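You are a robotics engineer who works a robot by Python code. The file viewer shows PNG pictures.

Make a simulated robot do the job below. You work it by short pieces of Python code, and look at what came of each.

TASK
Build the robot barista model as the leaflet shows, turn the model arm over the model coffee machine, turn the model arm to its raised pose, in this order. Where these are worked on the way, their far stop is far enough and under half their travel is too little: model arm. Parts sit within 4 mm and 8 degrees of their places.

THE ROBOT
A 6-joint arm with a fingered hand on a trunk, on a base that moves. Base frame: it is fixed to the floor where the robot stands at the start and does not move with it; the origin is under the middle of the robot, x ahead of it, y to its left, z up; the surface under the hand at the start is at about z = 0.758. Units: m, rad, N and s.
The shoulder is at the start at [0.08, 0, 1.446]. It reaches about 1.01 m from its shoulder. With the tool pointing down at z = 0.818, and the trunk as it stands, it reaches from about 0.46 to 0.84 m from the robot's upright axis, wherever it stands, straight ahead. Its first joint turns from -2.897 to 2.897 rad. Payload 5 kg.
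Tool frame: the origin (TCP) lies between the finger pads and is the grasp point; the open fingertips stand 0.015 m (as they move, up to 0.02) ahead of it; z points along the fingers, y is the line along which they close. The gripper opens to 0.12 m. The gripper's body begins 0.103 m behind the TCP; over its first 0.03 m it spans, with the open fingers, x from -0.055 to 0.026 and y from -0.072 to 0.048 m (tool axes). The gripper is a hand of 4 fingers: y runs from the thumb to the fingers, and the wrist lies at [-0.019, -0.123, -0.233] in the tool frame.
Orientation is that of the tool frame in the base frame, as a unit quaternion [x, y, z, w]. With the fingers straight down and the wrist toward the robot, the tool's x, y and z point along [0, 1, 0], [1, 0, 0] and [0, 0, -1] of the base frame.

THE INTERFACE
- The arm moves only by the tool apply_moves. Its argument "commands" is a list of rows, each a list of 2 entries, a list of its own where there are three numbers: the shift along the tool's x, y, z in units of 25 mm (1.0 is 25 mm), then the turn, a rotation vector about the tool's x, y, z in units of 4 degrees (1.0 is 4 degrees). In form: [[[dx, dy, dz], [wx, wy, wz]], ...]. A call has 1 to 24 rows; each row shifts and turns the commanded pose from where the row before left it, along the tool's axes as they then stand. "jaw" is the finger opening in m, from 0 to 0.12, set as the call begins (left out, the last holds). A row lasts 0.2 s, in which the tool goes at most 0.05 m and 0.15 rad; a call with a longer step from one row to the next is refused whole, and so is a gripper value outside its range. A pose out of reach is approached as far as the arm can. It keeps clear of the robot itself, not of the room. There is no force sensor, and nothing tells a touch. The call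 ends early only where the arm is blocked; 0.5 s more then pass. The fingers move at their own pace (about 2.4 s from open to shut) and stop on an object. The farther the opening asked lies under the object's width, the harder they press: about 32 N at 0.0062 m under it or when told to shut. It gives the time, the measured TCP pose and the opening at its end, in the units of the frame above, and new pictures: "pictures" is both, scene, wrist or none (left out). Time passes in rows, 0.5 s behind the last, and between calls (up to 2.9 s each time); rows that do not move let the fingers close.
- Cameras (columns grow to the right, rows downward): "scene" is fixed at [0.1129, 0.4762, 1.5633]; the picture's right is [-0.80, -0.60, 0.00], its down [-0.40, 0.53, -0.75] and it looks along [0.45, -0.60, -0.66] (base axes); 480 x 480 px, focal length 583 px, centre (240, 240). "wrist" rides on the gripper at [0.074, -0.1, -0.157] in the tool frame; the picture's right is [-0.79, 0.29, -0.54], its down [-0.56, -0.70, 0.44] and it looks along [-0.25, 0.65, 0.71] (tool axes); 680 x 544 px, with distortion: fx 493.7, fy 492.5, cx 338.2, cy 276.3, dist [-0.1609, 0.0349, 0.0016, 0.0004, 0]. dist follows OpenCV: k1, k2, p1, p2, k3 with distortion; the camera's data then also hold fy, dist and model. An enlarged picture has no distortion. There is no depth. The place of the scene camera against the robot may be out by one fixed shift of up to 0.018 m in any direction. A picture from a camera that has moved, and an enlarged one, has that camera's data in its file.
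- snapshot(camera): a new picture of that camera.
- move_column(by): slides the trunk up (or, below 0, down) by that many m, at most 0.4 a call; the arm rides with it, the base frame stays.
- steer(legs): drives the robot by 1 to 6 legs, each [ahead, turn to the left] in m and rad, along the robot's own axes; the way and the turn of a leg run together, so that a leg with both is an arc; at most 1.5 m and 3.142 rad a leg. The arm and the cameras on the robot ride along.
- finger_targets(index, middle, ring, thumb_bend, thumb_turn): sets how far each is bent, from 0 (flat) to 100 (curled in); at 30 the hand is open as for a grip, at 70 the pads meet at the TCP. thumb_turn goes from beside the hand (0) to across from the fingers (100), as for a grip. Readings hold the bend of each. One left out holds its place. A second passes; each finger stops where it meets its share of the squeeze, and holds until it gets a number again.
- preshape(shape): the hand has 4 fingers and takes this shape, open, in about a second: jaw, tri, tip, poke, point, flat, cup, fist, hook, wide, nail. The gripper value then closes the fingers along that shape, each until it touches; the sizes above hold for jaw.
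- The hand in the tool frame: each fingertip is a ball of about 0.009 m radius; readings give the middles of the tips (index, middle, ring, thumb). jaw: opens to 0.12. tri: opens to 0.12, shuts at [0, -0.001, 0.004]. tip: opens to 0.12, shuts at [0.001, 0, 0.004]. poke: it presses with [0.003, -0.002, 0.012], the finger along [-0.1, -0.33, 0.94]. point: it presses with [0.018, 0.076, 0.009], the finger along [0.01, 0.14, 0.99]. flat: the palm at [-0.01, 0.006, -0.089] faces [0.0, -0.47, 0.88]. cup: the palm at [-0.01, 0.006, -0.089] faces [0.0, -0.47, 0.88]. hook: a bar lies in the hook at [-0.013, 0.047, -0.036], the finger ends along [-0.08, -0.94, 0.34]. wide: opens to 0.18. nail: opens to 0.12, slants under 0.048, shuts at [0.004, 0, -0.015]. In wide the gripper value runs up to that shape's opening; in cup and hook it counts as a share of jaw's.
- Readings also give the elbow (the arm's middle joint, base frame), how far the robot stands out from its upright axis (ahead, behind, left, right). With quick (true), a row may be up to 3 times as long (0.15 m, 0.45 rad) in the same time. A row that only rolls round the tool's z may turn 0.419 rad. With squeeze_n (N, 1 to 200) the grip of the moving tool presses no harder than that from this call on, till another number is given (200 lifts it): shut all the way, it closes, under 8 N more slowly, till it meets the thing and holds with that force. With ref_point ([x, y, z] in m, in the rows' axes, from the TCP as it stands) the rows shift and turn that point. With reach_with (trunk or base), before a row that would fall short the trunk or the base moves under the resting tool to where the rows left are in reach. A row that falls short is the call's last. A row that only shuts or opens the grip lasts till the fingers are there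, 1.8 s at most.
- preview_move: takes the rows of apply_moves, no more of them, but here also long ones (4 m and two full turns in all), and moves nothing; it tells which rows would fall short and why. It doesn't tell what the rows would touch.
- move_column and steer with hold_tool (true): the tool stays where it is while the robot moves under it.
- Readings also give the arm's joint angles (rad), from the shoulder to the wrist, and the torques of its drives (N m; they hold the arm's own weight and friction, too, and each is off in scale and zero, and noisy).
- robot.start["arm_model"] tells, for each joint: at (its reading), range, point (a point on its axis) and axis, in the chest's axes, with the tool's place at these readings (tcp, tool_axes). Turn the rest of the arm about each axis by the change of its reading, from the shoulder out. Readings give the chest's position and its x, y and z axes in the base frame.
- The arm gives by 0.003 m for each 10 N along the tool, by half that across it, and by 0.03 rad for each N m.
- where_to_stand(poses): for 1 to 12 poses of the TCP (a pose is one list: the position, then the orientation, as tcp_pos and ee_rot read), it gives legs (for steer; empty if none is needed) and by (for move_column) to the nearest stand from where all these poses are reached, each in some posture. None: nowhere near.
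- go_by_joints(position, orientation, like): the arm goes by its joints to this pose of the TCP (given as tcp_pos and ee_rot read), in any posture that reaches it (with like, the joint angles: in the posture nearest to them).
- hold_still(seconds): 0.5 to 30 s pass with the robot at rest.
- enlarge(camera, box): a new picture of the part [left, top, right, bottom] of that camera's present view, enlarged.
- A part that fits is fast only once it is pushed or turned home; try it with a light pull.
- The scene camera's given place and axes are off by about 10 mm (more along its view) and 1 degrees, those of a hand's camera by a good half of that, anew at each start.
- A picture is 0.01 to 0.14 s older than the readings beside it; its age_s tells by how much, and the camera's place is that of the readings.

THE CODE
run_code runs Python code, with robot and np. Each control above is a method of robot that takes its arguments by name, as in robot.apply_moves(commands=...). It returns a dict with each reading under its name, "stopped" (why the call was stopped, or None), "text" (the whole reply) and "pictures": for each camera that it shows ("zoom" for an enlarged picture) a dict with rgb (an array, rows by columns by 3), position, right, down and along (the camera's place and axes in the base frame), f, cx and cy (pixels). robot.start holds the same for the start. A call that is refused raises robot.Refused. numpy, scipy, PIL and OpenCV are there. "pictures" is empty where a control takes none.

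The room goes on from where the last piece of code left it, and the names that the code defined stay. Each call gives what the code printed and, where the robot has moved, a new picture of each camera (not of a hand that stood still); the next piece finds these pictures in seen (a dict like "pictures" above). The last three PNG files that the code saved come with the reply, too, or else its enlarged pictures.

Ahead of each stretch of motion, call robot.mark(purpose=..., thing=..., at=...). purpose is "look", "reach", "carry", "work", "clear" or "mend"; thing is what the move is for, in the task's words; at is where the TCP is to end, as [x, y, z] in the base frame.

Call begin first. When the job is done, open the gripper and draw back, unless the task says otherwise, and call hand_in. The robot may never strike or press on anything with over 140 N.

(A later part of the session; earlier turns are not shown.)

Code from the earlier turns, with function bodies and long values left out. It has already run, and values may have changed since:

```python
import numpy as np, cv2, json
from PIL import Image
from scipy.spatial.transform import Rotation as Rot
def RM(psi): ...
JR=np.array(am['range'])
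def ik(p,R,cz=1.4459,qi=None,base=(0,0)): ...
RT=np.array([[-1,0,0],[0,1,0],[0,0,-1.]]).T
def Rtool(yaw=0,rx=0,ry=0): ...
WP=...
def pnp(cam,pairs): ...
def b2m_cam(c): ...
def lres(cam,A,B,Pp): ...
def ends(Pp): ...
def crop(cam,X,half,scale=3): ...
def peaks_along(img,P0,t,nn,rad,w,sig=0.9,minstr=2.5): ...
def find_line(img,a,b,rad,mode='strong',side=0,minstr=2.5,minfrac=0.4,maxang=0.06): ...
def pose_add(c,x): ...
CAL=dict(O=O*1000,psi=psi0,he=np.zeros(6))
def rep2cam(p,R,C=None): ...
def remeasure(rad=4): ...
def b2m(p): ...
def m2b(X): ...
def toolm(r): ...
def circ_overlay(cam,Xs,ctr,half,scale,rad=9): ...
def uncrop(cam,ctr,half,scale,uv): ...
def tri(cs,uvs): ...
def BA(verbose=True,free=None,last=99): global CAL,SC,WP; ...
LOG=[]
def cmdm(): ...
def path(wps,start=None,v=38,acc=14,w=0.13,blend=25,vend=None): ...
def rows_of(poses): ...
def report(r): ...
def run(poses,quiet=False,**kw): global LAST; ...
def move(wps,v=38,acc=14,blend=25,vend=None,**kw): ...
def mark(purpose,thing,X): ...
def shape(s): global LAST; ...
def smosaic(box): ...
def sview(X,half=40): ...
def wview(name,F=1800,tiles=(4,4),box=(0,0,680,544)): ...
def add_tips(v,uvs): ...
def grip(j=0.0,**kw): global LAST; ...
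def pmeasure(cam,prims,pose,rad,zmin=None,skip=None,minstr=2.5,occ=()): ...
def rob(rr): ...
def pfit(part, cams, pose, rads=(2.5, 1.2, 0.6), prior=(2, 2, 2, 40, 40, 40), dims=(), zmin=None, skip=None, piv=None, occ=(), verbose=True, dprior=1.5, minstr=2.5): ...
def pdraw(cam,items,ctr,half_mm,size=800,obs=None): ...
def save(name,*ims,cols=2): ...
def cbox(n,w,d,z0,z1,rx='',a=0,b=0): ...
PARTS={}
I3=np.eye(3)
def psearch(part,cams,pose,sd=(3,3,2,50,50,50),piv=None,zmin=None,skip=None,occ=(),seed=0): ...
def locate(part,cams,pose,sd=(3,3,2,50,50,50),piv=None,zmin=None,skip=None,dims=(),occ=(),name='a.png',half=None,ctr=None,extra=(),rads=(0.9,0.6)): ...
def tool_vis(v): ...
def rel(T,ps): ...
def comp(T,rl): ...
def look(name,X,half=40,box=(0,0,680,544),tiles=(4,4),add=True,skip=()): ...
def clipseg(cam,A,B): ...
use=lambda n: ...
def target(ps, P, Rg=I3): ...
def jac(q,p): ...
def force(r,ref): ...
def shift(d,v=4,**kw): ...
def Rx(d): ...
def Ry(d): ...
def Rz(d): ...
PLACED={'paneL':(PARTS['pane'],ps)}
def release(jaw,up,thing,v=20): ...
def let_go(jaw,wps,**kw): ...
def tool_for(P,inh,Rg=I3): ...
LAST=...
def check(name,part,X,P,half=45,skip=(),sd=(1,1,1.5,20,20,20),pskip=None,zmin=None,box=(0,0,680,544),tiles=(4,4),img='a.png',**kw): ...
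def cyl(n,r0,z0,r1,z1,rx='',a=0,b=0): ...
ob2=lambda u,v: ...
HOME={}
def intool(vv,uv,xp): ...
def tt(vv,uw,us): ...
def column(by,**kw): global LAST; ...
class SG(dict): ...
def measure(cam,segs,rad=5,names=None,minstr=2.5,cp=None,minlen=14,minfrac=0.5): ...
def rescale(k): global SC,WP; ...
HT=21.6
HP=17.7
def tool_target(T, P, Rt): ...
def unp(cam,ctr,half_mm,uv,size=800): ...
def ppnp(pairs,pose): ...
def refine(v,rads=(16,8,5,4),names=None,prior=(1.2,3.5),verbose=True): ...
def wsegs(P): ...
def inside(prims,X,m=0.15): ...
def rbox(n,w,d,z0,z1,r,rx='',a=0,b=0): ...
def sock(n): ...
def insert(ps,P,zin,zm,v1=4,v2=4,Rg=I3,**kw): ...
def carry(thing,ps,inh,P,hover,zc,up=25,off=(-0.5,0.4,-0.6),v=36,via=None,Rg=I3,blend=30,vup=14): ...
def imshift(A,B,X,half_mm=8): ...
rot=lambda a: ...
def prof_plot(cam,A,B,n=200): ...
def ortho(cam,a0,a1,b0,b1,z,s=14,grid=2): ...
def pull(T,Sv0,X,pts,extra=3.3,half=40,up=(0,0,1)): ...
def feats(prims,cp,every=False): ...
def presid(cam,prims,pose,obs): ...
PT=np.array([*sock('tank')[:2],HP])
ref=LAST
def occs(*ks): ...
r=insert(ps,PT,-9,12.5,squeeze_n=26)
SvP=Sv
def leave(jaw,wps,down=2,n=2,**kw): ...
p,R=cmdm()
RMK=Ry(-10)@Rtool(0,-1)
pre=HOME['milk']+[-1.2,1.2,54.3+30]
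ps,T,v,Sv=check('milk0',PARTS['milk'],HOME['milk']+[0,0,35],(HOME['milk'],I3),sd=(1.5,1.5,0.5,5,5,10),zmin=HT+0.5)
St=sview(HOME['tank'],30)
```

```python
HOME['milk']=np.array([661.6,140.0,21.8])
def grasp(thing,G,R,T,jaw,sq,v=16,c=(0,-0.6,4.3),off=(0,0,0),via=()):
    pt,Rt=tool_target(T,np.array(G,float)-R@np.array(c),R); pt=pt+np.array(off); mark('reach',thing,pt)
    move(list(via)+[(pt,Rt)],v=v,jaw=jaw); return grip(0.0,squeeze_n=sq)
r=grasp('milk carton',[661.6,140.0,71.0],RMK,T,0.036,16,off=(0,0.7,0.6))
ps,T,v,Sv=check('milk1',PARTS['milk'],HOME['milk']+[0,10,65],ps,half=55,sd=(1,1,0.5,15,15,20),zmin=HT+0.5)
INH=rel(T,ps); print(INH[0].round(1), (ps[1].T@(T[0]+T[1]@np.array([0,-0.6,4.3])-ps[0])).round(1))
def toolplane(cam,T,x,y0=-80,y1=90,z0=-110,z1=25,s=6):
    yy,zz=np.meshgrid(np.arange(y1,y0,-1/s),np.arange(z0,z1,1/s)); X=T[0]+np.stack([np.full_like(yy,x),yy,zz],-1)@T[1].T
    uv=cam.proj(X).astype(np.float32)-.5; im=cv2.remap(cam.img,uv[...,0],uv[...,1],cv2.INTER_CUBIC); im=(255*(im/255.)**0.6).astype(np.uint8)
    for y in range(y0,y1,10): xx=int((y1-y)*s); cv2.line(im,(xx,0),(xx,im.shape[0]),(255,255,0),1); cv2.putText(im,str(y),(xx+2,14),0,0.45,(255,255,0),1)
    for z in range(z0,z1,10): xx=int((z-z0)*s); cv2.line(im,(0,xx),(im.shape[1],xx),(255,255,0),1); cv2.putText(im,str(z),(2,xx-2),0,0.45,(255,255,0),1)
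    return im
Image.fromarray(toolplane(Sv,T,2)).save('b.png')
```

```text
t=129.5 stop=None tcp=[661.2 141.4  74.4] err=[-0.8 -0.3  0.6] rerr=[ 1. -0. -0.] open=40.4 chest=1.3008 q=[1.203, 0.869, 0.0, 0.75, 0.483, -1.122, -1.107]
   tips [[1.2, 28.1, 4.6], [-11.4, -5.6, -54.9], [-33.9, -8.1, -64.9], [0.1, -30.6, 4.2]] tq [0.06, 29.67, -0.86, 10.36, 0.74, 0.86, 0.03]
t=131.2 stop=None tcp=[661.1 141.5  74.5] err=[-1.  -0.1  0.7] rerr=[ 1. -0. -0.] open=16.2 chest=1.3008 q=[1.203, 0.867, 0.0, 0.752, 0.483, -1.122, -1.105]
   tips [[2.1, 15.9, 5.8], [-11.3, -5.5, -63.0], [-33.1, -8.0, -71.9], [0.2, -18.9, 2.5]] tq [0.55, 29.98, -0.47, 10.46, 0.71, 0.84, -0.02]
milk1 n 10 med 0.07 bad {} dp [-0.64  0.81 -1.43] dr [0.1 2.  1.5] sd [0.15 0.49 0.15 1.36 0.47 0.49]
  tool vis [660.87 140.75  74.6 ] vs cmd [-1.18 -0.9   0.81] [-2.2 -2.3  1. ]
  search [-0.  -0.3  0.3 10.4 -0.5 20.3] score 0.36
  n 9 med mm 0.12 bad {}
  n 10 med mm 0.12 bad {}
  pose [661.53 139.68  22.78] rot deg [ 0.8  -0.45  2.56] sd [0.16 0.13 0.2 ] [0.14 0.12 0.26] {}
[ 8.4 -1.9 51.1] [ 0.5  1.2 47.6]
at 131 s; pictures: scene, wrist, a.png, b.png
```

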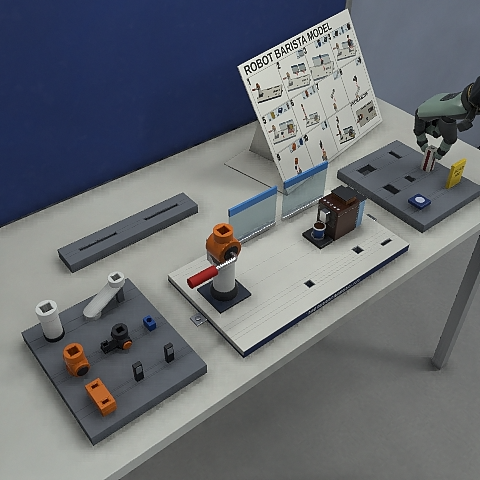

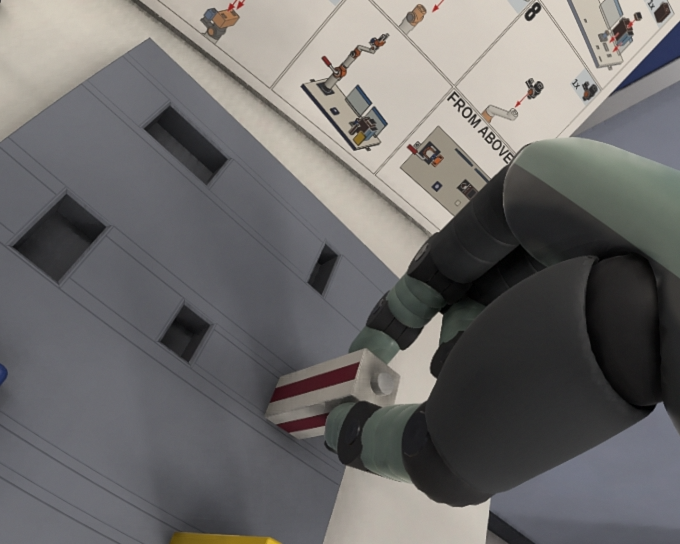

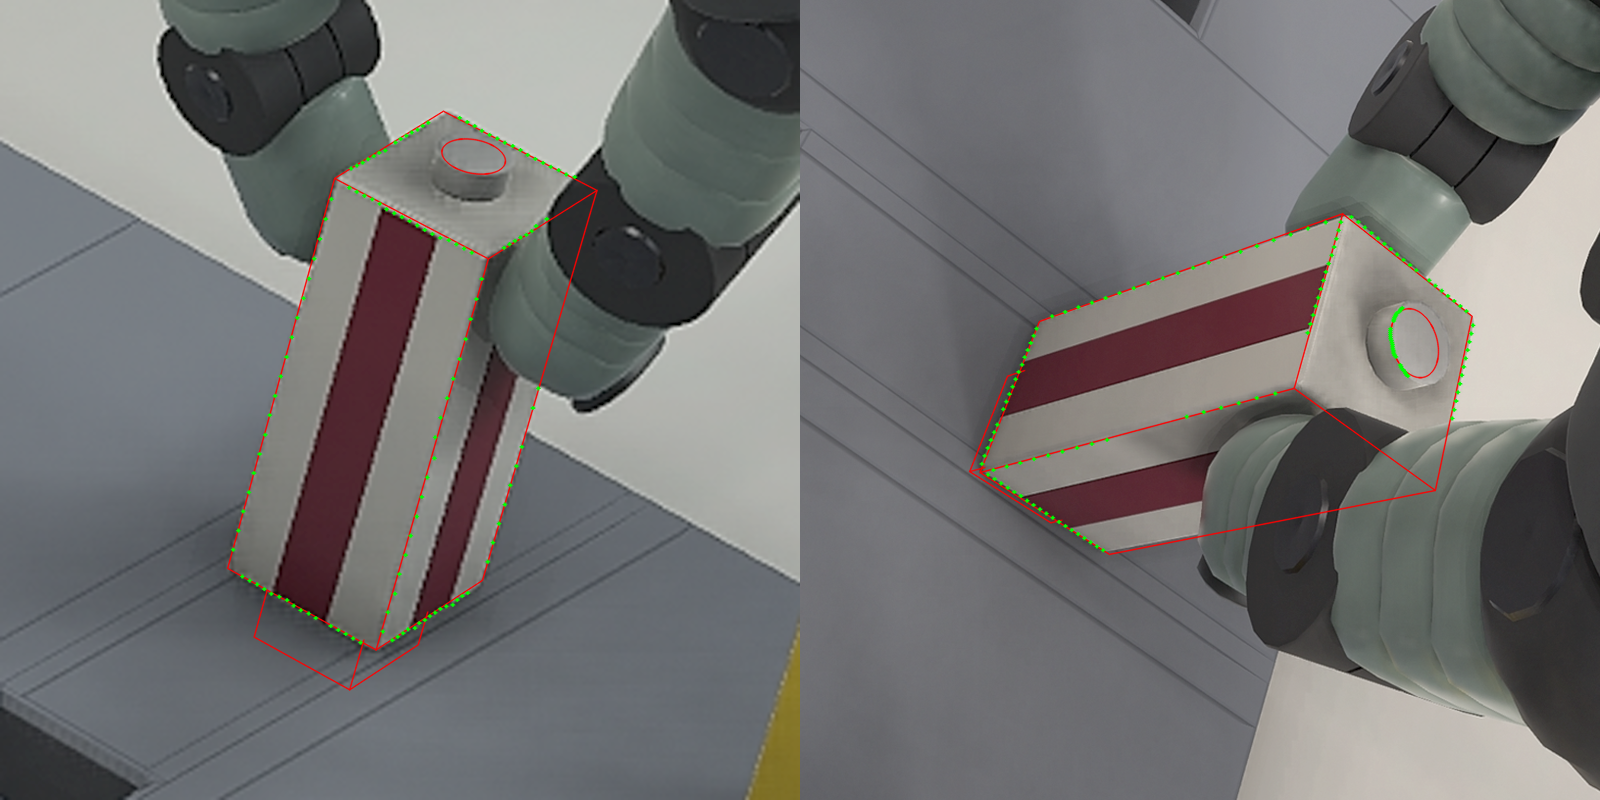

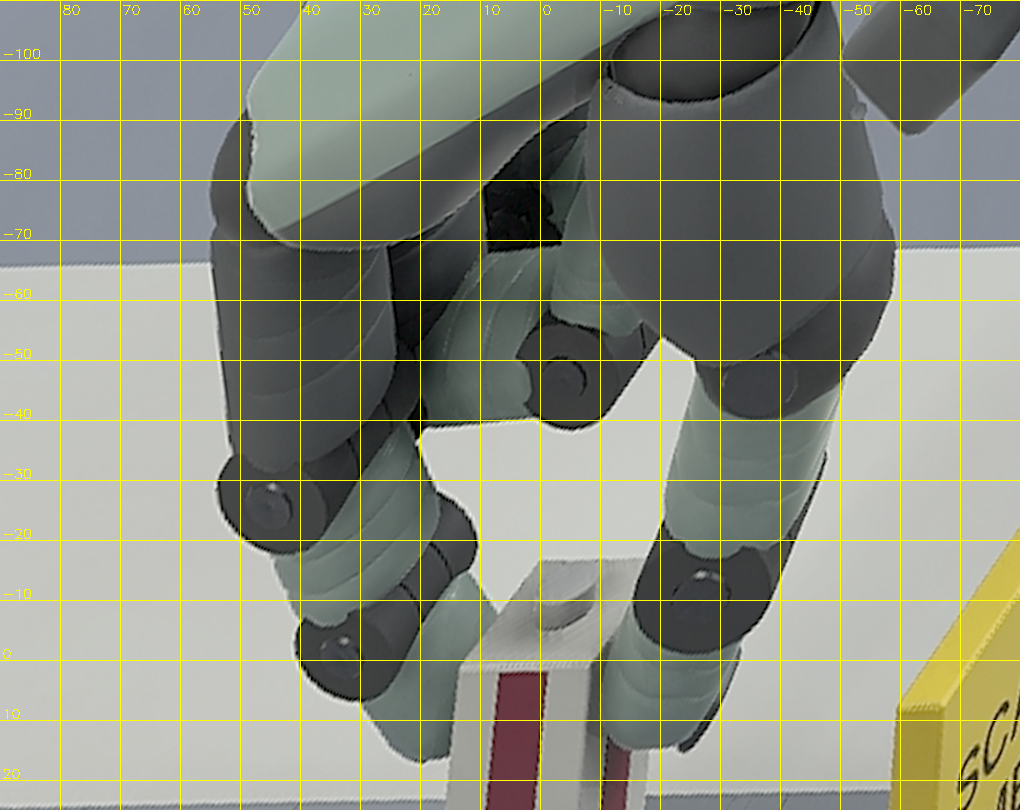

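```python
cw=v['cam']; print(cw.img.shape, cw.f)
def t2w(X): return T[0]+T[1]@np.array(X,float)
def w2t(X): return T[1].T@(np.array(X)-T[0])
ims=[]
for c in (Sv,cw):
    ims.append(pdraw(c,[],t2w((8,34,-25)),32))
save('a.png',*ims)
print(PLACED['mach'][1], PARTS['mach']['f'](PARTS['mach']['d']))
print(sock('milk'))
```

```text
(2281, 2871, 3) 1800
(array([344.0779, 125.2543,  18.7383]), array([[ 1.    ,  0.0077, -0.0053],
       [-0.0077,  1.    , -0.0017],
       [ 0.0053,  0.0017,  1.    ]])) [('rbox', 'body', np.float64(-30.90831614395522), np.float64(30.90831614395522), np.float64(-26.86574139310781), np.float64(26.86574139310781), 0, 68, 'B|V', np.float64(2.764798647414197)), ('box', 'top', np.float64(-30.650737595236357), np.float64(30.650737595236357), np.float64(-27.02191486804392), np.float64(27.02191486804392), 66, np.float64(75.94485372298838), 'T|V'), ('box', 'sock', 0.7249999999999996, 19.475, -12.375, 12.375, np.float64(75.84485372298839), np.float64(75.94485372298838), 'T'), ('box', 'peg', -23.9, 16.1, -12.0, 12.0, -8, 0, 'B|V'), ('rbox', 'spout', -42.0, -30.0, -8.0, 8.0, 41, 61, 'none', 2)]
[334.9036  53.269   17.7   ]
at 131 s; pictures: a.png
```

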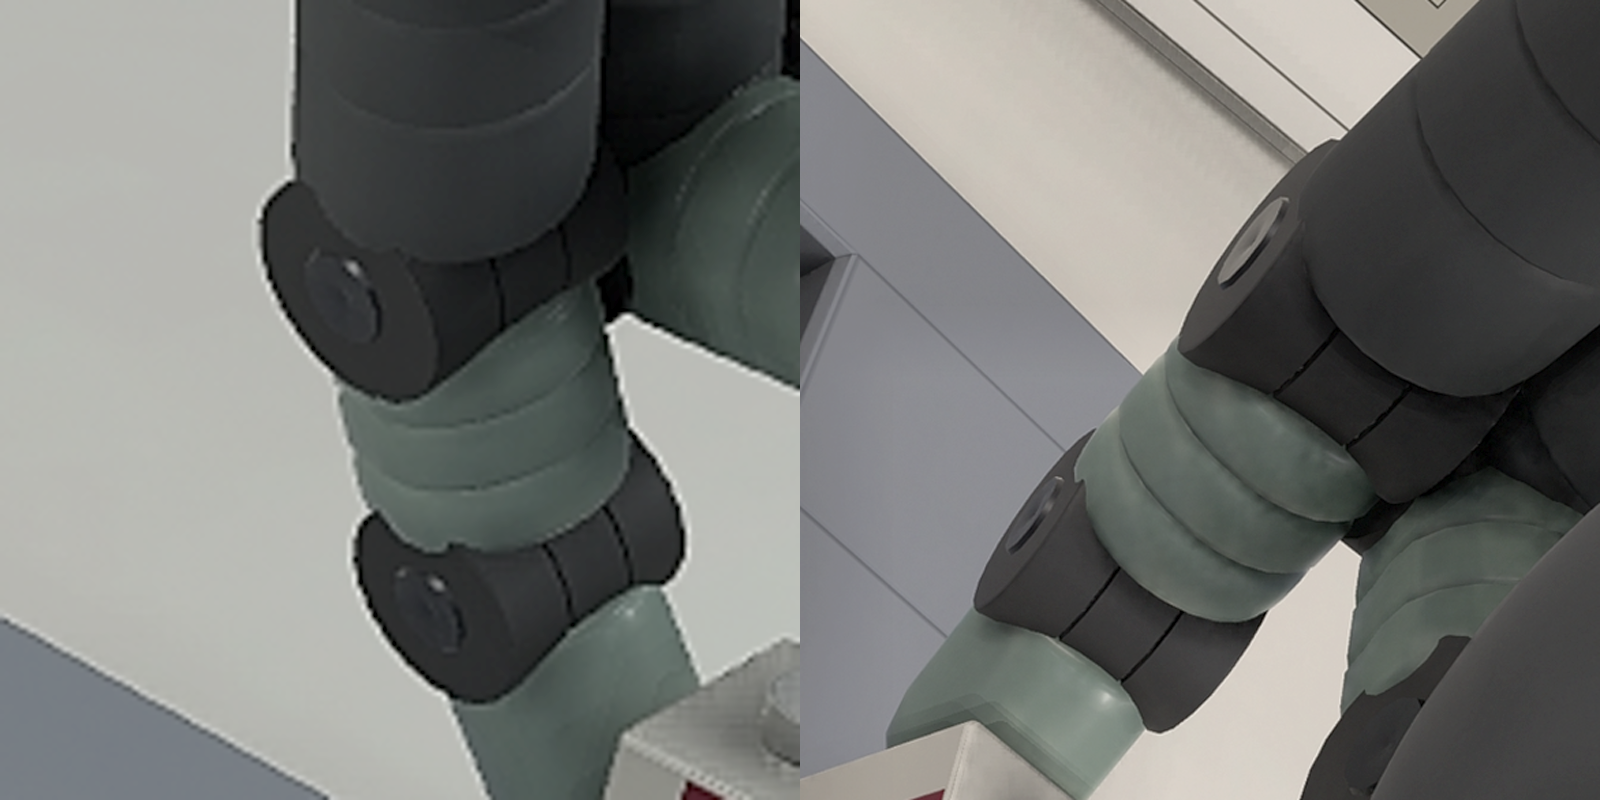

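```python
ctr=t2w((8,34,-25))
for nm,a_,b_ in [('PIP',(340,298),(452,241)),('DIP',(427,611),(233,514))]:
    X,e=tri([Sv,cw],[unp(Sv,ctr,32,a_),unp(cw,ctr,32,b_)]); print(nm,w2t(X).round(1),np.round(e,2))
    # at the socket
    pt,Rt=tool_for(sock('milk'),INH); print('   at socket',(pt+Rt@w2t(X)).round(1),(pt+Rt@(w2t(X)-[20,0,0])).round(1))
print(pt, np.degrees(Rot.from_matrix(Rt@RT.T).as_rotvec()))
```

```text
PIP [ 16.1  35.6 -39.7] [0.16 0.16]
   at socket [313.8  91.6 106. ] [333.5  90.7 109.4]
DIP [ 12.1  26.3 -10.7] [0.15 0.15]
   at socket [322.1  82.   78.1] [341.8  81.1  81.4]
[334.7183  55.0862  69.4989] [-0.1094 -9.6807 -2.5815]
at 131 s; pictures: none, as the robot has not moved
```

```python
RMK=Ry(-10)@Rtool(0,-10)
G=np.array([661.6,140.0,72.0])-RMK@np.array([0.8,-1.3,4.2])
pt,Rt=tool_target(T,G,RMK); mark('reach','milk carton',pt)
p,R=cmdm(); run([(p,R)]+path([(pt,Rt)],v=14,acc=20),jaw=0.030)
r=grip(0.0,squeeze_n=16)
ps,T,v,Sv=check('milk2',PARTS['milk'],HOME['milk']+[0,10,55],ps,half=50,sd=(1,1,0.5,15,15,20),zmin=HT+0.5)
INH=rel(T,ps); print(INH[0].round(1), [(ps[1].T@(T[0]+T[1]@np.array(r['fingertips'][i])*1000-ps[0])).round(1) for i in (0,3)])
pt,Rt=tool_for(sock('milk'),INH)
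for X in [(6,35.6,-39.7),(2,26.3,-10.7)]: print((pt+Rt@np.array(X)).round(1))
```

```text
t=133.1 stop=None tcp=[662.1 141.5  76.9] err=[-0.7  0.1  1.2] rerr=[ 3. -3.  0.] open=28.3 chest=1.3008 q=[1.251, 0.806, 0.0, 0.81, 0.674, -1.086, -1.23]
   tips [[0.9, 24.1, 5.3], [-10.3, -4.1, -56.4], [-32.7, -9.3, -66.6], [-0.4, -24.6, 4.0]] tq [-0.17, 29.93, -0.03, 9.87, 1.08, 0.86, 0.12]
t=134.4 stop=None tcp=[661.6 140.7  76.4] err=[-1.2 -0.7  0.7] rerr=[ 2. -1. -3.] open=18.2 chest=1.3008 q=[1.251, 0.805, 0.0, 0.813, 0.672, -1.087, -1.227]
   tips [[2.2, 15.4, 5.2], [-10.9, -4.9, -63.5], [-33.6, -7.5, -72.0], [0.4, -20.1, 2.6]] tq [0.37, 29.08, -1.18, 9.71, 1.14, 0.88, 0.03]
milk2 n 10 med 0.03 bad {} dp [-1.61 -0.82 -0.88] dr [-1.1 -0.4  1.4] sd [0.16 0.48 0.18 1.32 0.46 0.55]
  tool vis [661.89 139.86  75.95] vs cmd [-0.92 -1.59  0.32] [-1.5 -3.  -0.5]
  search [-0.3  0.1  0.4 32.6 -9.3 15.7] score 0.33
  n 9 med mm 0.18 bad {'bodyT.l': -0.4, 'bodyB.f': -0.4}
  n 11 med mm 0.13 bad {}
  pose [661.06 139.8   23.46] rot deg [ 2.94 -1.06  3.5 ] sd [0.14 0.14 0.17] [0.14 0.12 0.27] {}
[10.  -9.  50.7] [array([ 1.1, 18.6, 48.8]), array([  1.2, -17. ,  47.4])]
[325.6  87.1 112.4]
[334.   80.9  83.4]
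at 134 s; pictures: scene, wrist, a.png
```

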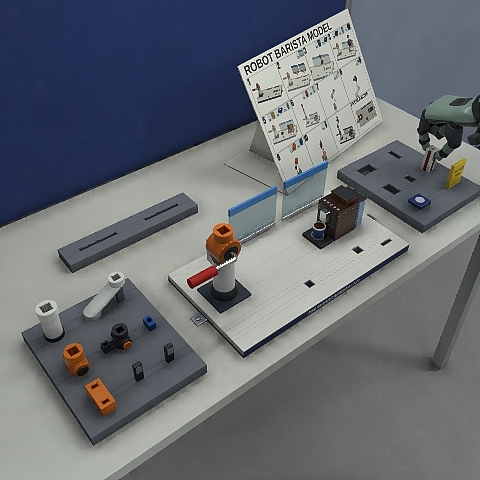

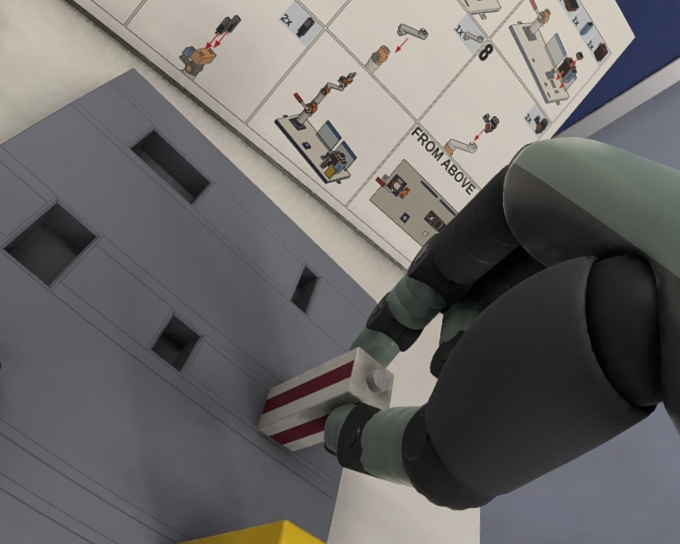

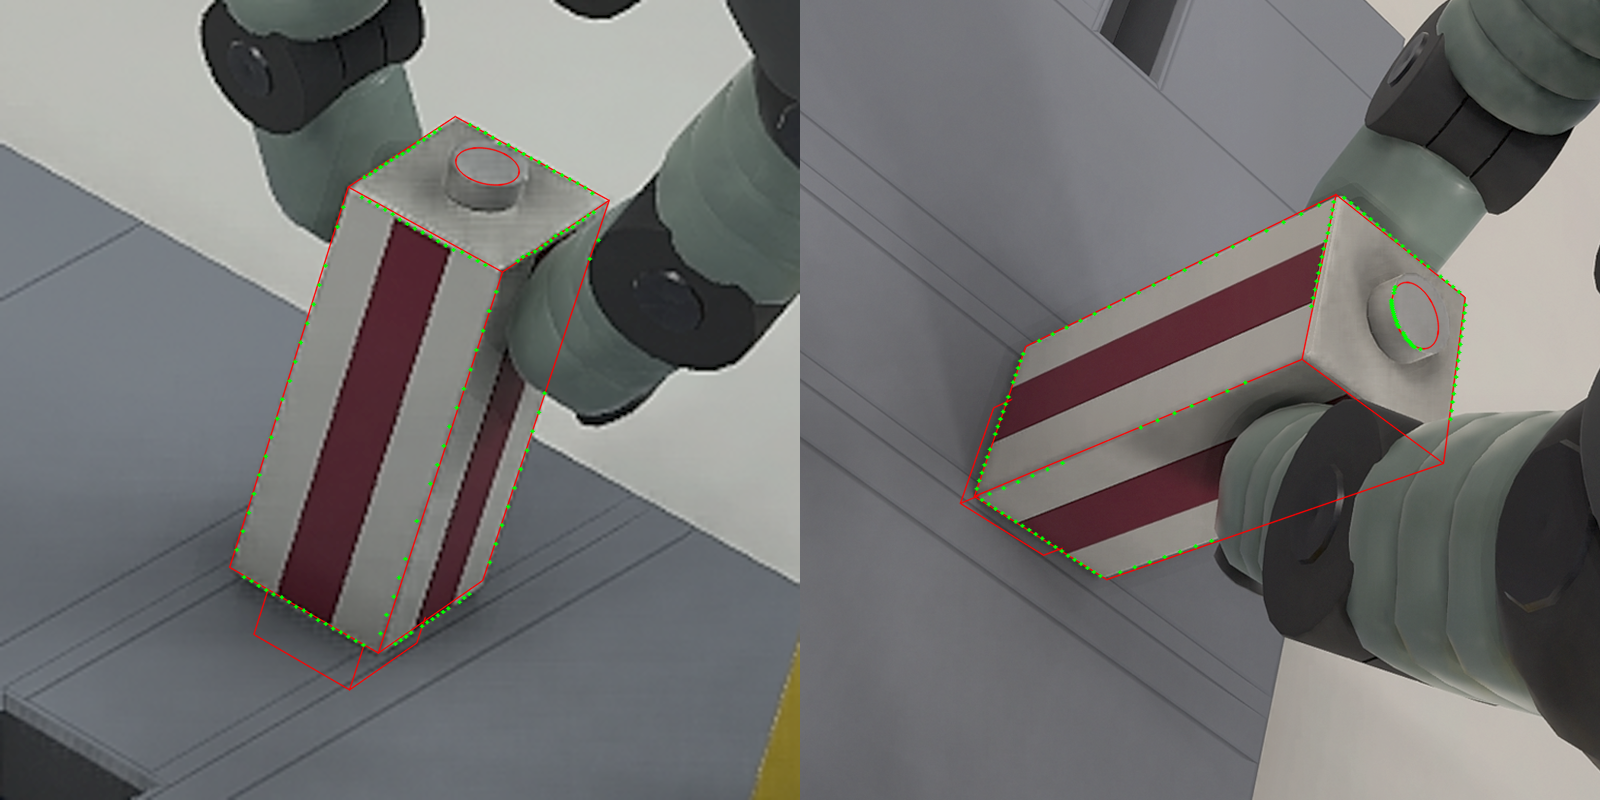

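```python
PM=sock('milk').copy()
pt,Rt=tool_for(PM+[0,0,16],INH)
r=carry('milk carton',ps,INH,PM,16,zc=114,up=22,vup=12,via=[((430,62,114),Rt)],off=(0,0.5,-0.4))
ref=LAST
v,Sv,T=look('milk3',PM+[0,0,45],45,add=False,skip=['s_milk'])
ps=locate(PARTS['milk'],[Sv,v['cam']],comp(T,INH),sd=(1,1,1,40,40,40),piv=(0,0,48))
print(rel(T,ps)[0],INH[0])
```

```text
t=138.1 stop=None tcp=[336.1  55.4  87.6] err=[-0.7 -1.1  1.9] rerr=[-0. -1.  0.] open=0.0 chest=1.3008 q=[0.918, 0.038, 0.0, 2.093, 0.316, -1.408, -0.611]
   tips [[2.5, 7.7, 6.2], [-13.0, -3.9, -55.9], [-32.8, -7.8, -64.6], [-0.1, -10.5, 3.0]] tq [-0.28, 12.86, -0.56, 9.82, 0.5, 1.49, 0.09]
milk3 n 31 med 0.32 bad {'plateT.b#3': 1.7, 'rkB.f': 1.5, 'trT.l#3': -3.0, 's_menu.f': 2.8, 'qR.f#2': 1.5} dp [-0.12  0.43 -1.59] dr [-0.1 -1.8  0.1] sd [0.07 0.04 0.07 0.25 0.14 0.21]
  tool vis [335.65  55.44  87.16] vs cmd [-1.13 -0.99  1.47] [-0.3 -4.2  3. ]
  search [  0.8   1.7   1.9  77.2   8.5 -11.9] score 0.03
  n 2 med mm 0.11 bad {}
  n 5 med mm 0.05 bad {}
  pose [334.19  57.81  36.99] rot deg [ 4.06  0.56 -0.72] sd [0.43 0.41 0.46] [0.23 0.37 0.86] {}
[ 9.6654 -3.7462 49.1622] [ 9.957  -9.0347 50.74  ]
at 138 s; pictures: scene, wrist, a.png
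```

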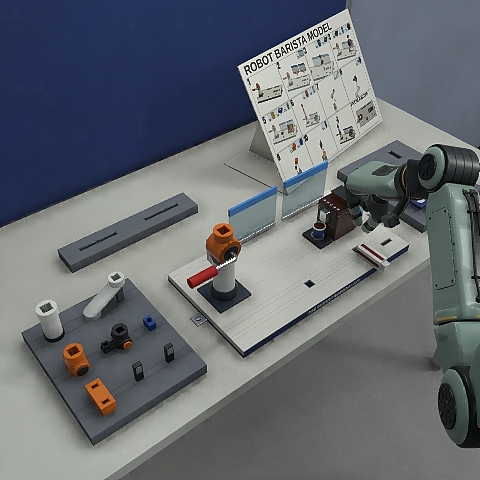

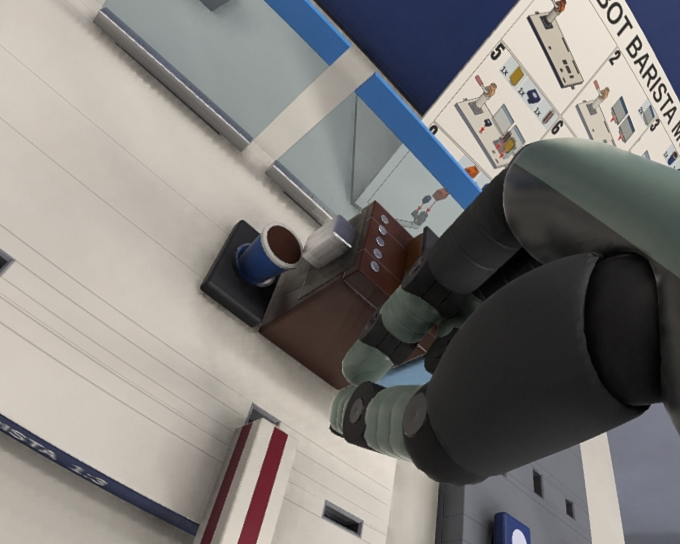

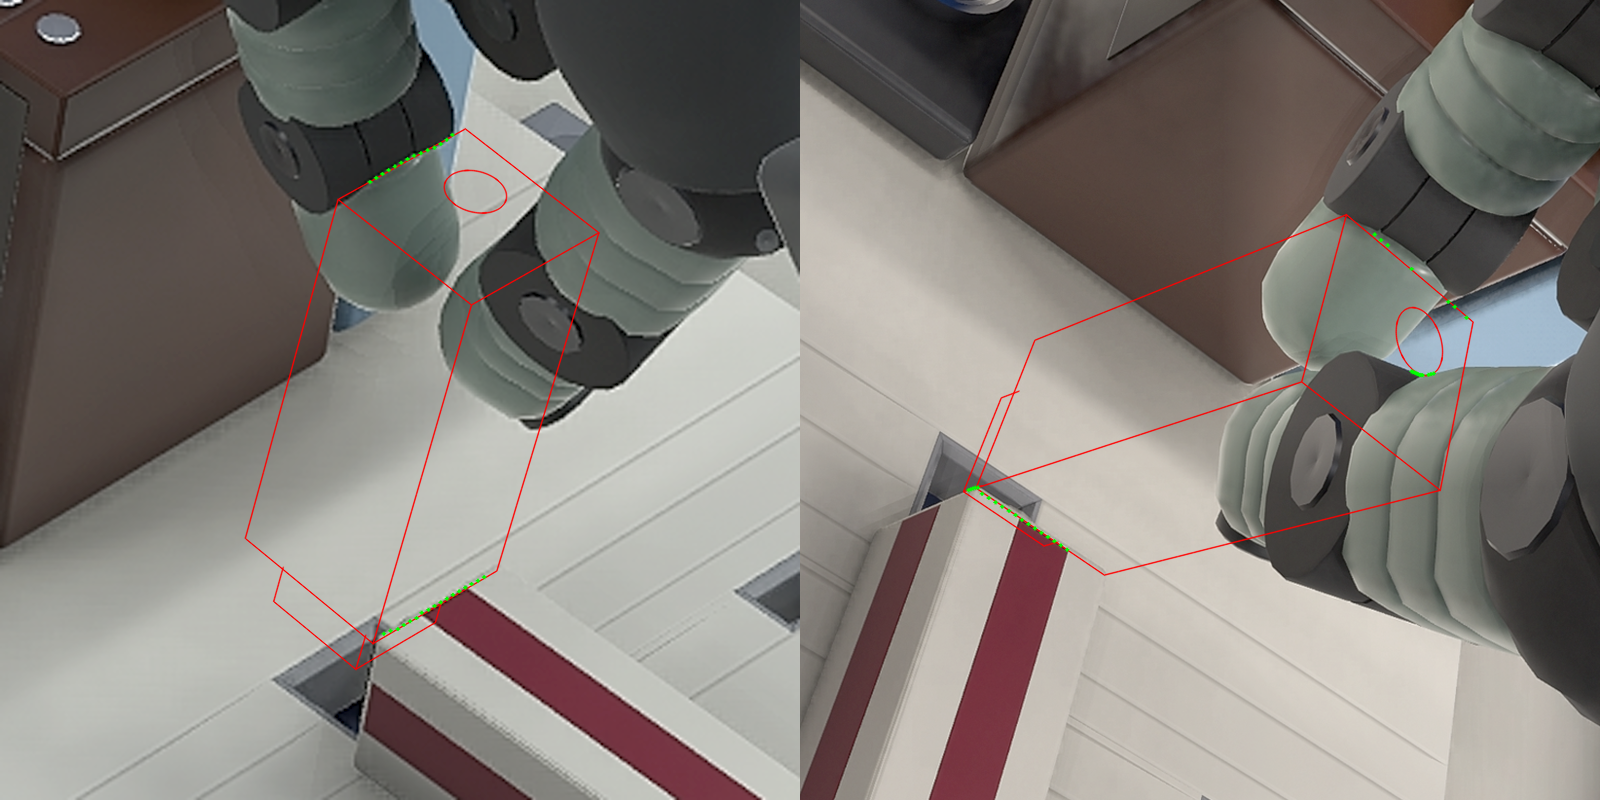

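```python
X=np.array([335,20,28.])
Sm=sview(X,45)
save('a.png',pdraw(Sm,[],X,55),pdraw(v['cam'],[],X,55))
for l in LOG[-4:]: print(l[2]['clock'],l[2]['opening'])
print(r['text'])
```

```text
131.2 0.0162
133.1 0.0283
134.4 0.0182
138.1 0.0
clock: 138.1
tcp_pos: [0.4398, -0.3484, 0.828]
ee_rot: [0.8, 0.592, -0.028, 0.096]
opening: 0.0
shape: tip
bend: [67.0, 93.0, 95.0, 69.0, 100.0]
fingertips: [[0.0025, 0.0077, 0.0062], [-0.013, -0.0039, -0.0559], [-0.0328, -0.0078, -0.0646], [-0.0001, -0.0105, 0.003]]
joint angles: [0.918, 0.038, 0.0, 2.093, 0.316, -1.408, -0.611]
joint torques: [-0.28, 12.86, -0.56, 9.82, 0.5, 1.49, 0.09]
elbow: [0.1158, -0.0435, 0.8948]
joints allow a turn about the tool's z of: [2.094, -1.047]
trunk travel left (down, up): [-0.58, 0.26]
robot x, y, heading: [0.0013, -0.0019, -0.002]
stands out: [0.486, 0.296, 0.338, 0.401]
chest position: [-0.0, 0.0007, 1.3008]
chest axes: [[1.0, 0.0, 0.0], [0.0, 1.0, 0.0001], [0.0, -0.0001, 1.0]]
at 138 s; pictures: a.png
```

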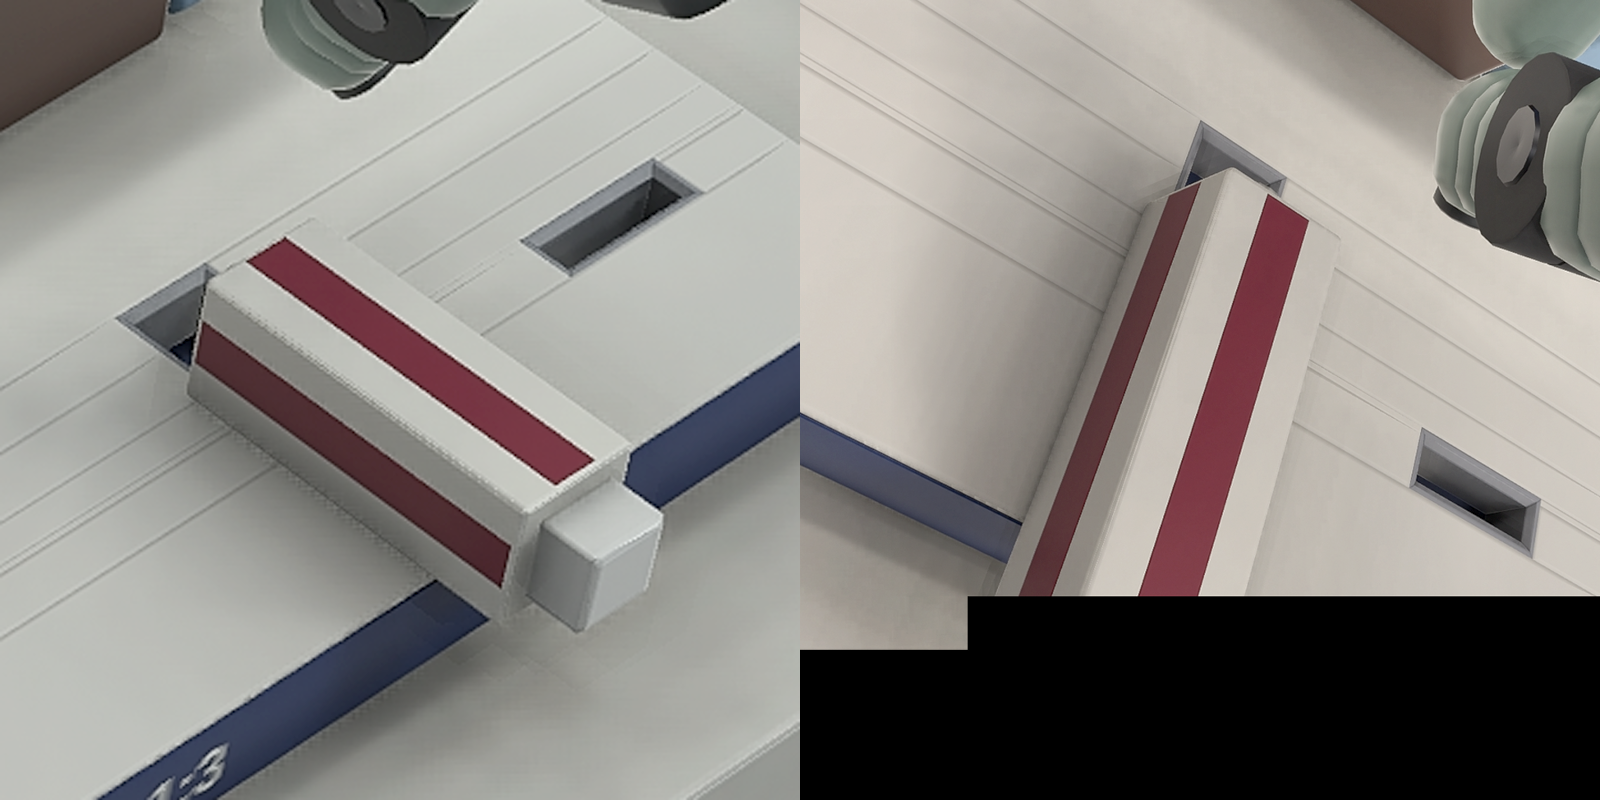

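```python
PARTS['milk']['f']=lambda D:[cbox('body',D['w'],D['d'],0,D['h']),cyl('cap',D['rc'],D['h'],D['rc'],D['hc'],'T'),cbox('peg',D['pw'],D['pd'],-D['ph'],0,'B|V')]
PARTS['milk']['d'].update(w=21.9,d=21.9,rc=4.3)
ps=locate(PARTS['milk'],[Sm,v['cam']],(np.array([336,-12,28.7]),Rx(-90)),sd=(3,4,0.7,10,10,80),piv=(0,0,28),dims=('ph','pw','pd'))
print(ps[0],ps[1].round(3))
PL=ps
q=np.array(LAST['joint angles']); print(JR)
yawM=np.degrees(np.arctan2(-ps[1][0,2],ps[1][1,2])); print('yaw',yawM)
for phi in (15,20,25):
    Rp=Rz(yawM)@Rx(-phi)@Rtool(-90); Rq=Rx(90-phi)@Rtool(-90)
    print(phi,Rp[:,2].round(2),Rq[:,2].round(2))
    for cz in (1.3,1.4):
        q1,e1=ik(m2b((336,25,33)),RM(CAL['psi'])@Rp,cz,q); qq=q1
        for s in np.linspace(0,1,7):
            qq,e=ik(m2b((335,25+25*s,80-25*(s==1))),RM(CAL['psi'])@Rz(yawM*(1-s))@Rx(-phi+90*s)@Rtool(-90),cz,qq)
            if s in (0.5,1): print('    ',cz,s,qq.round(2),round(e*1000,1))
        print('  pick',cz,q1.round(2),round(e1*1000,1))
```

```text
search [-3.9  0.2 -0.1  4.4  4.5 12.1] score 0.35
  n 16 med mm 0.09 bad {'bodyV.bl': -0.5, 'pegB.l': -0.7}
  n 6 med mm 0.04 bad {}
  pose [332.92 -11.45  27.87] rot deg [-89.22  -0.54   0.92] sd [0.19 0.17 0.28] [0.22 0.27 0.19] {'ph': (9.8, 0.15), 'pw': (14.22, 0.3), 'pd': (13.66, 0.31)}
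[332.9213 -11.452   27.874 ] [[ 1.    -0.004 -0.016]
 [ 0.016  0.013  1.   ]
 [-0.004 -1.     0.014]]
[[-2.8623  2.8623]
 [-1.1519  2.1642]
 [ 0.      0.    ]
 [ 0.0349  2.5656]
 [-2.8623  2.8623]
 [-2.0071  2.0071]
 [-3.002   3.002 ]]
yaw 0.9271173772798721
15 [ 0.   -0.26 -0.97] [ 0.    0.97 -0.26]
     1.3 0.5 [ 0.67 -0.12  0.    2.17 -0.41 -1.34  1.27] 0.0
     1.3 1.0 [ 0.8  -0.34  0.    1.83 -0.71 -0.17  2.14] 0.0
  pick 1.3 [ 0.52  0.23  0.    1.72 -0.73 -1.89  0.93] 0.0
     1.4 0.5 [ 0.67 -0.17  0.    1.92 -0.46 -1.07  1.41] 0.0
     1.4 1.0 [ 0.8  -0.26  0.    1.46  0.59  0.2   0.85] 0.0
  pick 1.4 [ 0.52  0.2   0.    1.47 -0.69 -1.67  1.12] 0.0
20 [ 0.01 -0.34 -0.94] [ 0.    0.94 -0.34]
     1.3 0.5 [ 0.64 -0.07  0.    2.15 -0.44 -1.45  1.23] 0.0
     1.3 1.0 [ 0.79 -0.34  0.    1.89 -0.47 -0.29  1.85] 0.0
  pick 1.3 [ 0.51  0.28  0.    1.64 -0.77 -1.93  0.9 ] 0.0
     1.4 0.5 [ 0.64 -0.13  0.    1.91 -0.48 -1.18  1.37] 0.0
     1.4 1.0 [ 0.79 -0.28  0.    1.55 -1.61 -0.13  3.  ] 4.0
  pick 1.4 [ 0.51  0.25  0.    1.38 -0.72 -1.72  1.1 ] 0.0
25 [ 0.01 -0.42 -0.91] [ 0.    0.91 -0.42]
     1.3 0.5 [ 0.62 -0.02  0.    2.13 -0.48 -1.54  1.18] 0.0
     1.3 1.0 [ 0.78 -0.33  0.    1.94 -0.39 -0.41  1.72] 0.0
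  pick 1.3 [ 0.5   0.32  0.    1.56 -0.81 -1.96  0.86] 0.0
     1.4 0.5 [ 0.62 -0.09  0.    1.89 -0.5  -1.28  1.32] 0.0
     1.4 1.0 [ 0.78 -0.28  0.    1.6  -1.01 -0.18  2.36] 0.0
  pick 1.4 [ 0.5   0.3   0.    1.29 -0.75 -1.76  1.07] 0.0
at 138 s; pictures: a.png
```

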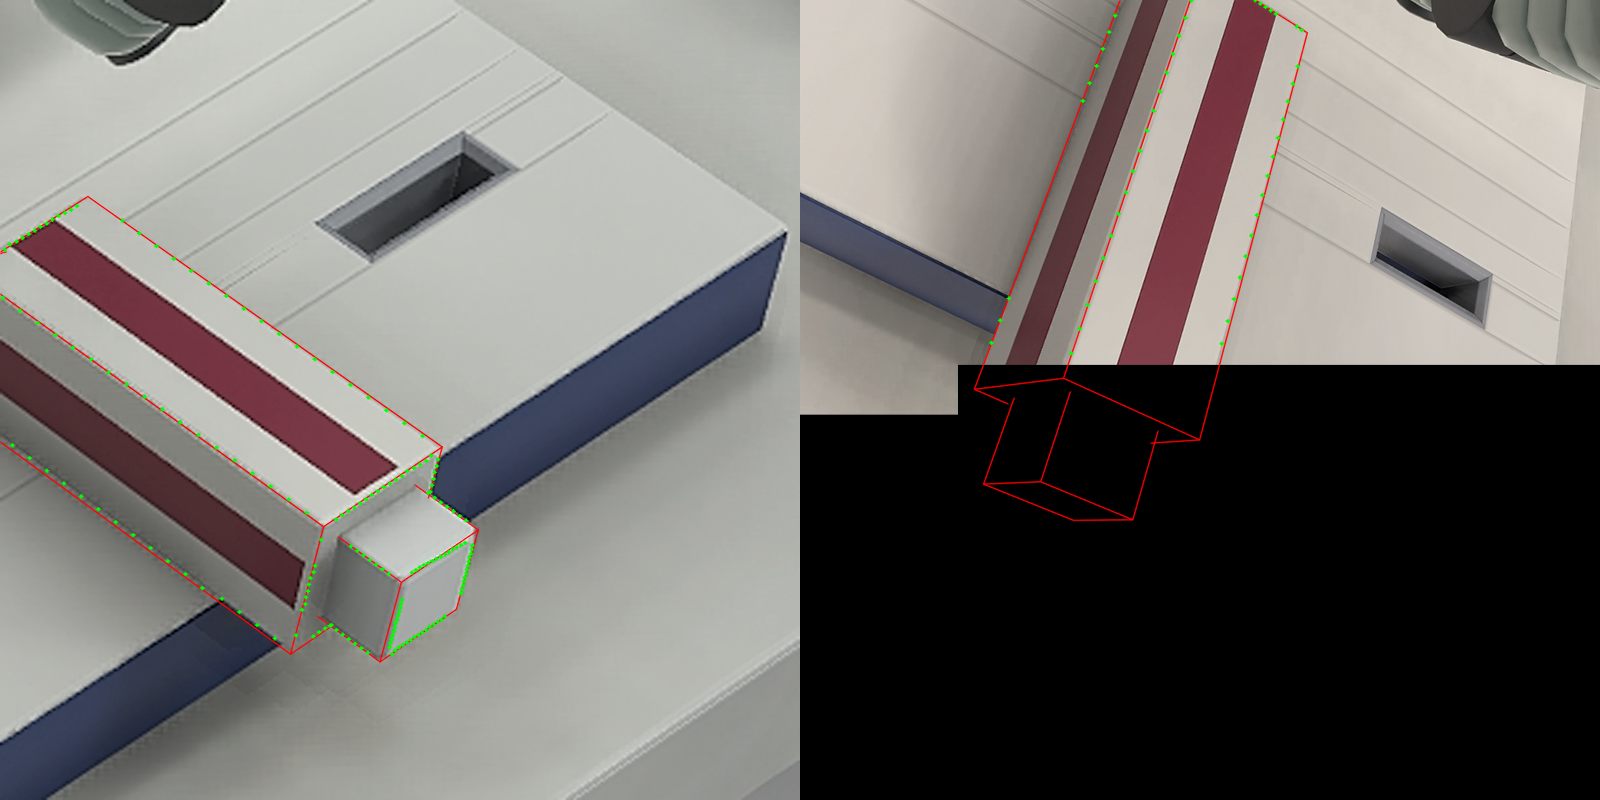

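```python
def hand_spheres(j,shp='tip'):
    S=[]
    def cap(A,B,r0,r1,n=5,nm=''):
        for s in np.linspace(0,1,n): S.append((*(np.array(A,float)*(1-s)+np.array(B,float)*s),r0*(1-s)+r1*s,nm))
    ty=j/2+8.3; k=np.clip((j-16)/100,0,1)
    def finger(x0,x1,nm):
        tip=(x0,ty,5); dip=(x0+(x1-x0)*.15,ty+10.5-9*k,-10.7-2*k); pip=(x0+(x1-x0)*.5,ty+19.7-28*k,-39.7-2*k); mcp=(x1,36,-85)
        cap(tip,dip,9,9.5,4,nm); cap(dip,pip,9.5,10.5,5,nm); cap(pip,mcp,10.5,12,6,nm)
    def curled(x,nm):
        cap((x,36,-85),(x,30,-44),12,11,5,nm); cap((x,30,-44),(x,0,-43),11,10,5,nm); cap((x,0,-43),(x,-6,-60),10,9,3,nm)
    if shp=='tip': finger(1.5,11,'index'); curled(-12,'middle'); curled(-34,'ring')
    elif shp=='tri': finger(11,11,'index'); finger(-11,-12,'middle'); curled(-34,'ring')
    else: finger(8,11,'index'); finger(-14,-12,'middle'); finger(-36,-34,'ring')
    t=-j/2-9.7
    cap((0,t,3),(0,t-8+6*k,-16),9.5,11,4,'thumb'); cap((0,t-8+6*k,-16),(0,t-19+28*k,-50),11,12,5,'thumb'); cap((0,t-19+28*k,-58),(0,-36,-90),17,25,4,'thumb')
    for x in (-46,-30,-15,0,15):
        for y,z in [(36,-85),(34,-110),(10,-100),(10,-130),(-20,-110),(-20,-140),(-50,-115),(-60,-145)]: S.append((x,y,z,14,'palm'))
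    cap((-15,-35,-150),(-19,-123,-233),48,55,4,'wrist'); S.append((80,-112,-170,30,'cam')); S.append((45,-105,-185,25,'cam'))
    return np.array([s[:4] for s in S]),[s[4] for s in S]
OBS={'table':(-500,900,-120,500,-50,0),'plate':(0,440,0,250,0,17.7),'mach':(312.8,374.8,98.2,152.2,17,93.7),'hop':(337.5,369.5,104,146,93,108),'tank':(376.5,397,100,150.5,17,89),
 'cup':(278,308,110,140,17,62),'paneL':(135,255,209,218,17,118.5),'paneR':(275,395,209,218,17,118.5),'column':(25,85,90,155,17,187),'lever':(-45,55,70,100,133,157),'trayR':(485,715,15,275,0,21.6)}
def clear(poses,j,shp='tip',ignore=(),top=4):
    S,nm=hand_spheres(j,shp); best={}
    for i,(p,R) in enumerate(poses):
        C=p+S[:,:3]@R.T
        for k,b in OBS.items():
            if k in ignore: continue
            d=np.linalg.norm(C-np.clip(C,b[0::2],b[1::2]),axis=1)-S[:,3]; m=d.argmin()
            if k not in best or d[m]<best[k][0]: best[k]=(round(float(d[m]),1),nm[m],i)
    print('  clearance',sorted(best.items(),key=lambda x:x[1][0])[:top],'rows',len(poses))
print(WP)
PHI=23
RP=Rz(0.9)@Rx(-PHI)@Rtool(-90); RQ=Rx(90-PHI)@Rtool(-90); CC=np.array([1,-1.3,4.0])
G=PL[0]+PL[1]@np.array([0,0,36.]); G[2]=29.6; ptP=G-RP@CC; print(ptP)
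p,R=cmdm()
pre=ptP-RP[:,2]*24
wA=path([((335,36,84),Rz(-55)@Rx(0)@Rtool(0)),(pre,RP)],blend=15); clear(wA,46)
clear([(ptP,RP)],46); 
ptQ=PM+[0,-1,36]-RQ@CC; clear([(ptQ,RQ)],16); 
wB=path([(ptP+[0,0,25],RP),(ptQ+[0,-6,34],RQ),(ptQ+[0,0,16],RQ)],start=(ptP,RP),blend=15); clear(wB,16)
allp=wA+[(ptP,RP)]
print(robot.preview_move(commands=rows_of(allp))['text'])
print(robot.preview_move(commands=rows_of(wA[3::4]+[(ptP,RP)]+wB+[(ptQ,RQ),(ptQ-[0,0,15],RQ)]))['text'])
```

```text
{'Lp': np.float64(429.75883955588904), 'Wp': np.float64(229.7438968400795), 'hp': np.float64(17.566337788506935), 'ht': np.float64(21.53151557598669), 'rk_a0': np.float64(-134.9409887026746), 'rk_a1': np.float64(164.95761021933248), 'rk_b0': np.float64(361.6047656646672), 'rk_b1': np.float64(417.77578898876686), 'tl_a0': np.float64(-274.2580787192441), 'tl_a1': np.float64(-64.8541447990723), 'tl_b0': np.float64(15.282123156248199), 'tl_b1': np.float64(265.1818668968139), 'tr_a0': np.float64(494.41183854220503), 'tr_a1': np.float64(704.5832133335372), 'tr_b0': np.float64(15.042138429894324), 'tr_b1': np.float64(265.2020595875464), 's_slotL_a': np.float64(194.91750565187485), 's_slotL_b': np.float64(212.99482700277622), 's_slotL_w': np.float64(84.71596265170898), 's_slotL_d': np.float64(9.888314868041535), 's_slotR_a': np.float64(334.87989465428666), 's_slotR_b': np.float64(213.13281625594215), 's_slotR_w': np.float64(84.53378731389357), 's_slotR_d': np.float64(9.728626080591269), 's_drip_a': np.float64(292.87396129241284), 's_drip_b': np.float64(125.14923854638192), 's_drip_w': np.float64(24.696705483454373), 's_drip_d': np.float64(36.766371636243214), 's_mach_a': np.float64(339.870383355349), 's_mach_b': np.float64(125.20383496024577), 's_mach_w': np.float64(44.72811023213404), 's_mach_d': np.float64(28.72816083731101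), 's_tank_a': np.float64(386.81654191913907), 's_tank_b': np.float64(125.19101415010985), 's_tank_w': np.float64(14.780842194901904), 's_tank_d': np.float64(36.789998747631884), 's_milk_a': np.float64(334.9035957985556), 's_milk_b': np.float64(53.26902513211499), 's_milk_w': np.float64(18.760618456446842), 's_milk_d': np.float64(18.77405654878088), 's_menu_a': np.float64(396.4601860849185), 's_menu_b': np.float64(33.290597859568045), 's_menu_w': np.float64(29.453334943350733), 's_menu_d': np.float64(9.728540922442834), 's_pad_a': np.float64(194.97916622520518), 's_pad_b': np.float64(45.23639338672105), 's_pad_w': np.float64(16.799770313900925), 's_pad_d': np.float64(16.744057444312592), 'p1_a': np.float64(-59.95476030519194), 'p1_b': np.float64(389.88237799494243), 'p2_a': np.float64(90.05196167720943), 'p2_b': np.float64(389.9251634652402), 'p_L': np.float64(119.73436175872541), 'p_t': np.float64(4.585765498497775), 'p_z': np.float64(121.59487857813107), 'p_band': np.float64(15.961919429838236), 'cb_a0': np.float64(19.519585543224515), 'cb_a1': np.float64(90.4398308929644), 'cb_b0': np.float64(89.91204591181302), 'cb_b1': np.float64(160.3014138121926), 'cb_z': np.float64(23.933786223554815), 'wall_b': np.float64(578.5398807977749), 'front_b': np.float64(-39.48861169659733), 'wall_z': np.float64(-0.947986492649736), 'right_a': np.float64(862.0355634486559), 'qL_b': 0, 'qL_z': 0, 'qR_b': 0, 'qR_z': 0}
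[333.6286  25.2028  33.6728]
  clearance [('mach', (-2.1, 'index', 0)), ('hop', (1.5, 'index', 0)), ('tank', (23.5, 'index', 5)), ('plate', (23.9, 'index', 15))] rows 16
  clearance [('plate', (1.8, 'index', 0)), ('mach', (14.3, 'palm', 0)), ('hop', (14.4, 'palm', 0)), ('tank', (19.0, 'palm', 0))] rows 1
  clearance [('plate', (12.2, 'ring', 0)), ('table', (29.2, 'ring', 0)), ('mach', (35.8, 'index', 0)), ('tank', (43.4, 'index', 0))] rows 1
  clearance [('plate', (14.4, 'index', 0)), ('hop', (19.0, 'palm', 0)), ('mach', (21.7, 'palm', 0)), ('tank', (27.0, 'palm', 0))] rows 16
every row is in reach
fingertips at the last pose, as now bent (base frame): [[0.41, -0.346, 0.769], [0.422, -0.336, 0.831], [0.408, -0.329, 0.848], [0.412, -0.328, 0.772]]
would fall short: row 19, 20, 21, 22, 23 (row 19: the arm would meet the robot's body; short by 0.001 m and 0.07 rad; the last pose is in reach with the trunk moved by 0.05 m; with reach_with the robot looks for a place from which the rows are in reach)
fingertips at the last pose, as now bent (base frame): [[0.437, -0.356, 0.781], [0.379, -0.328, 0.791], [0.364, -0.32, 0.776], [0.438, -0.337, 0.78]]
at 138 s; pictures: scene, wrist
```

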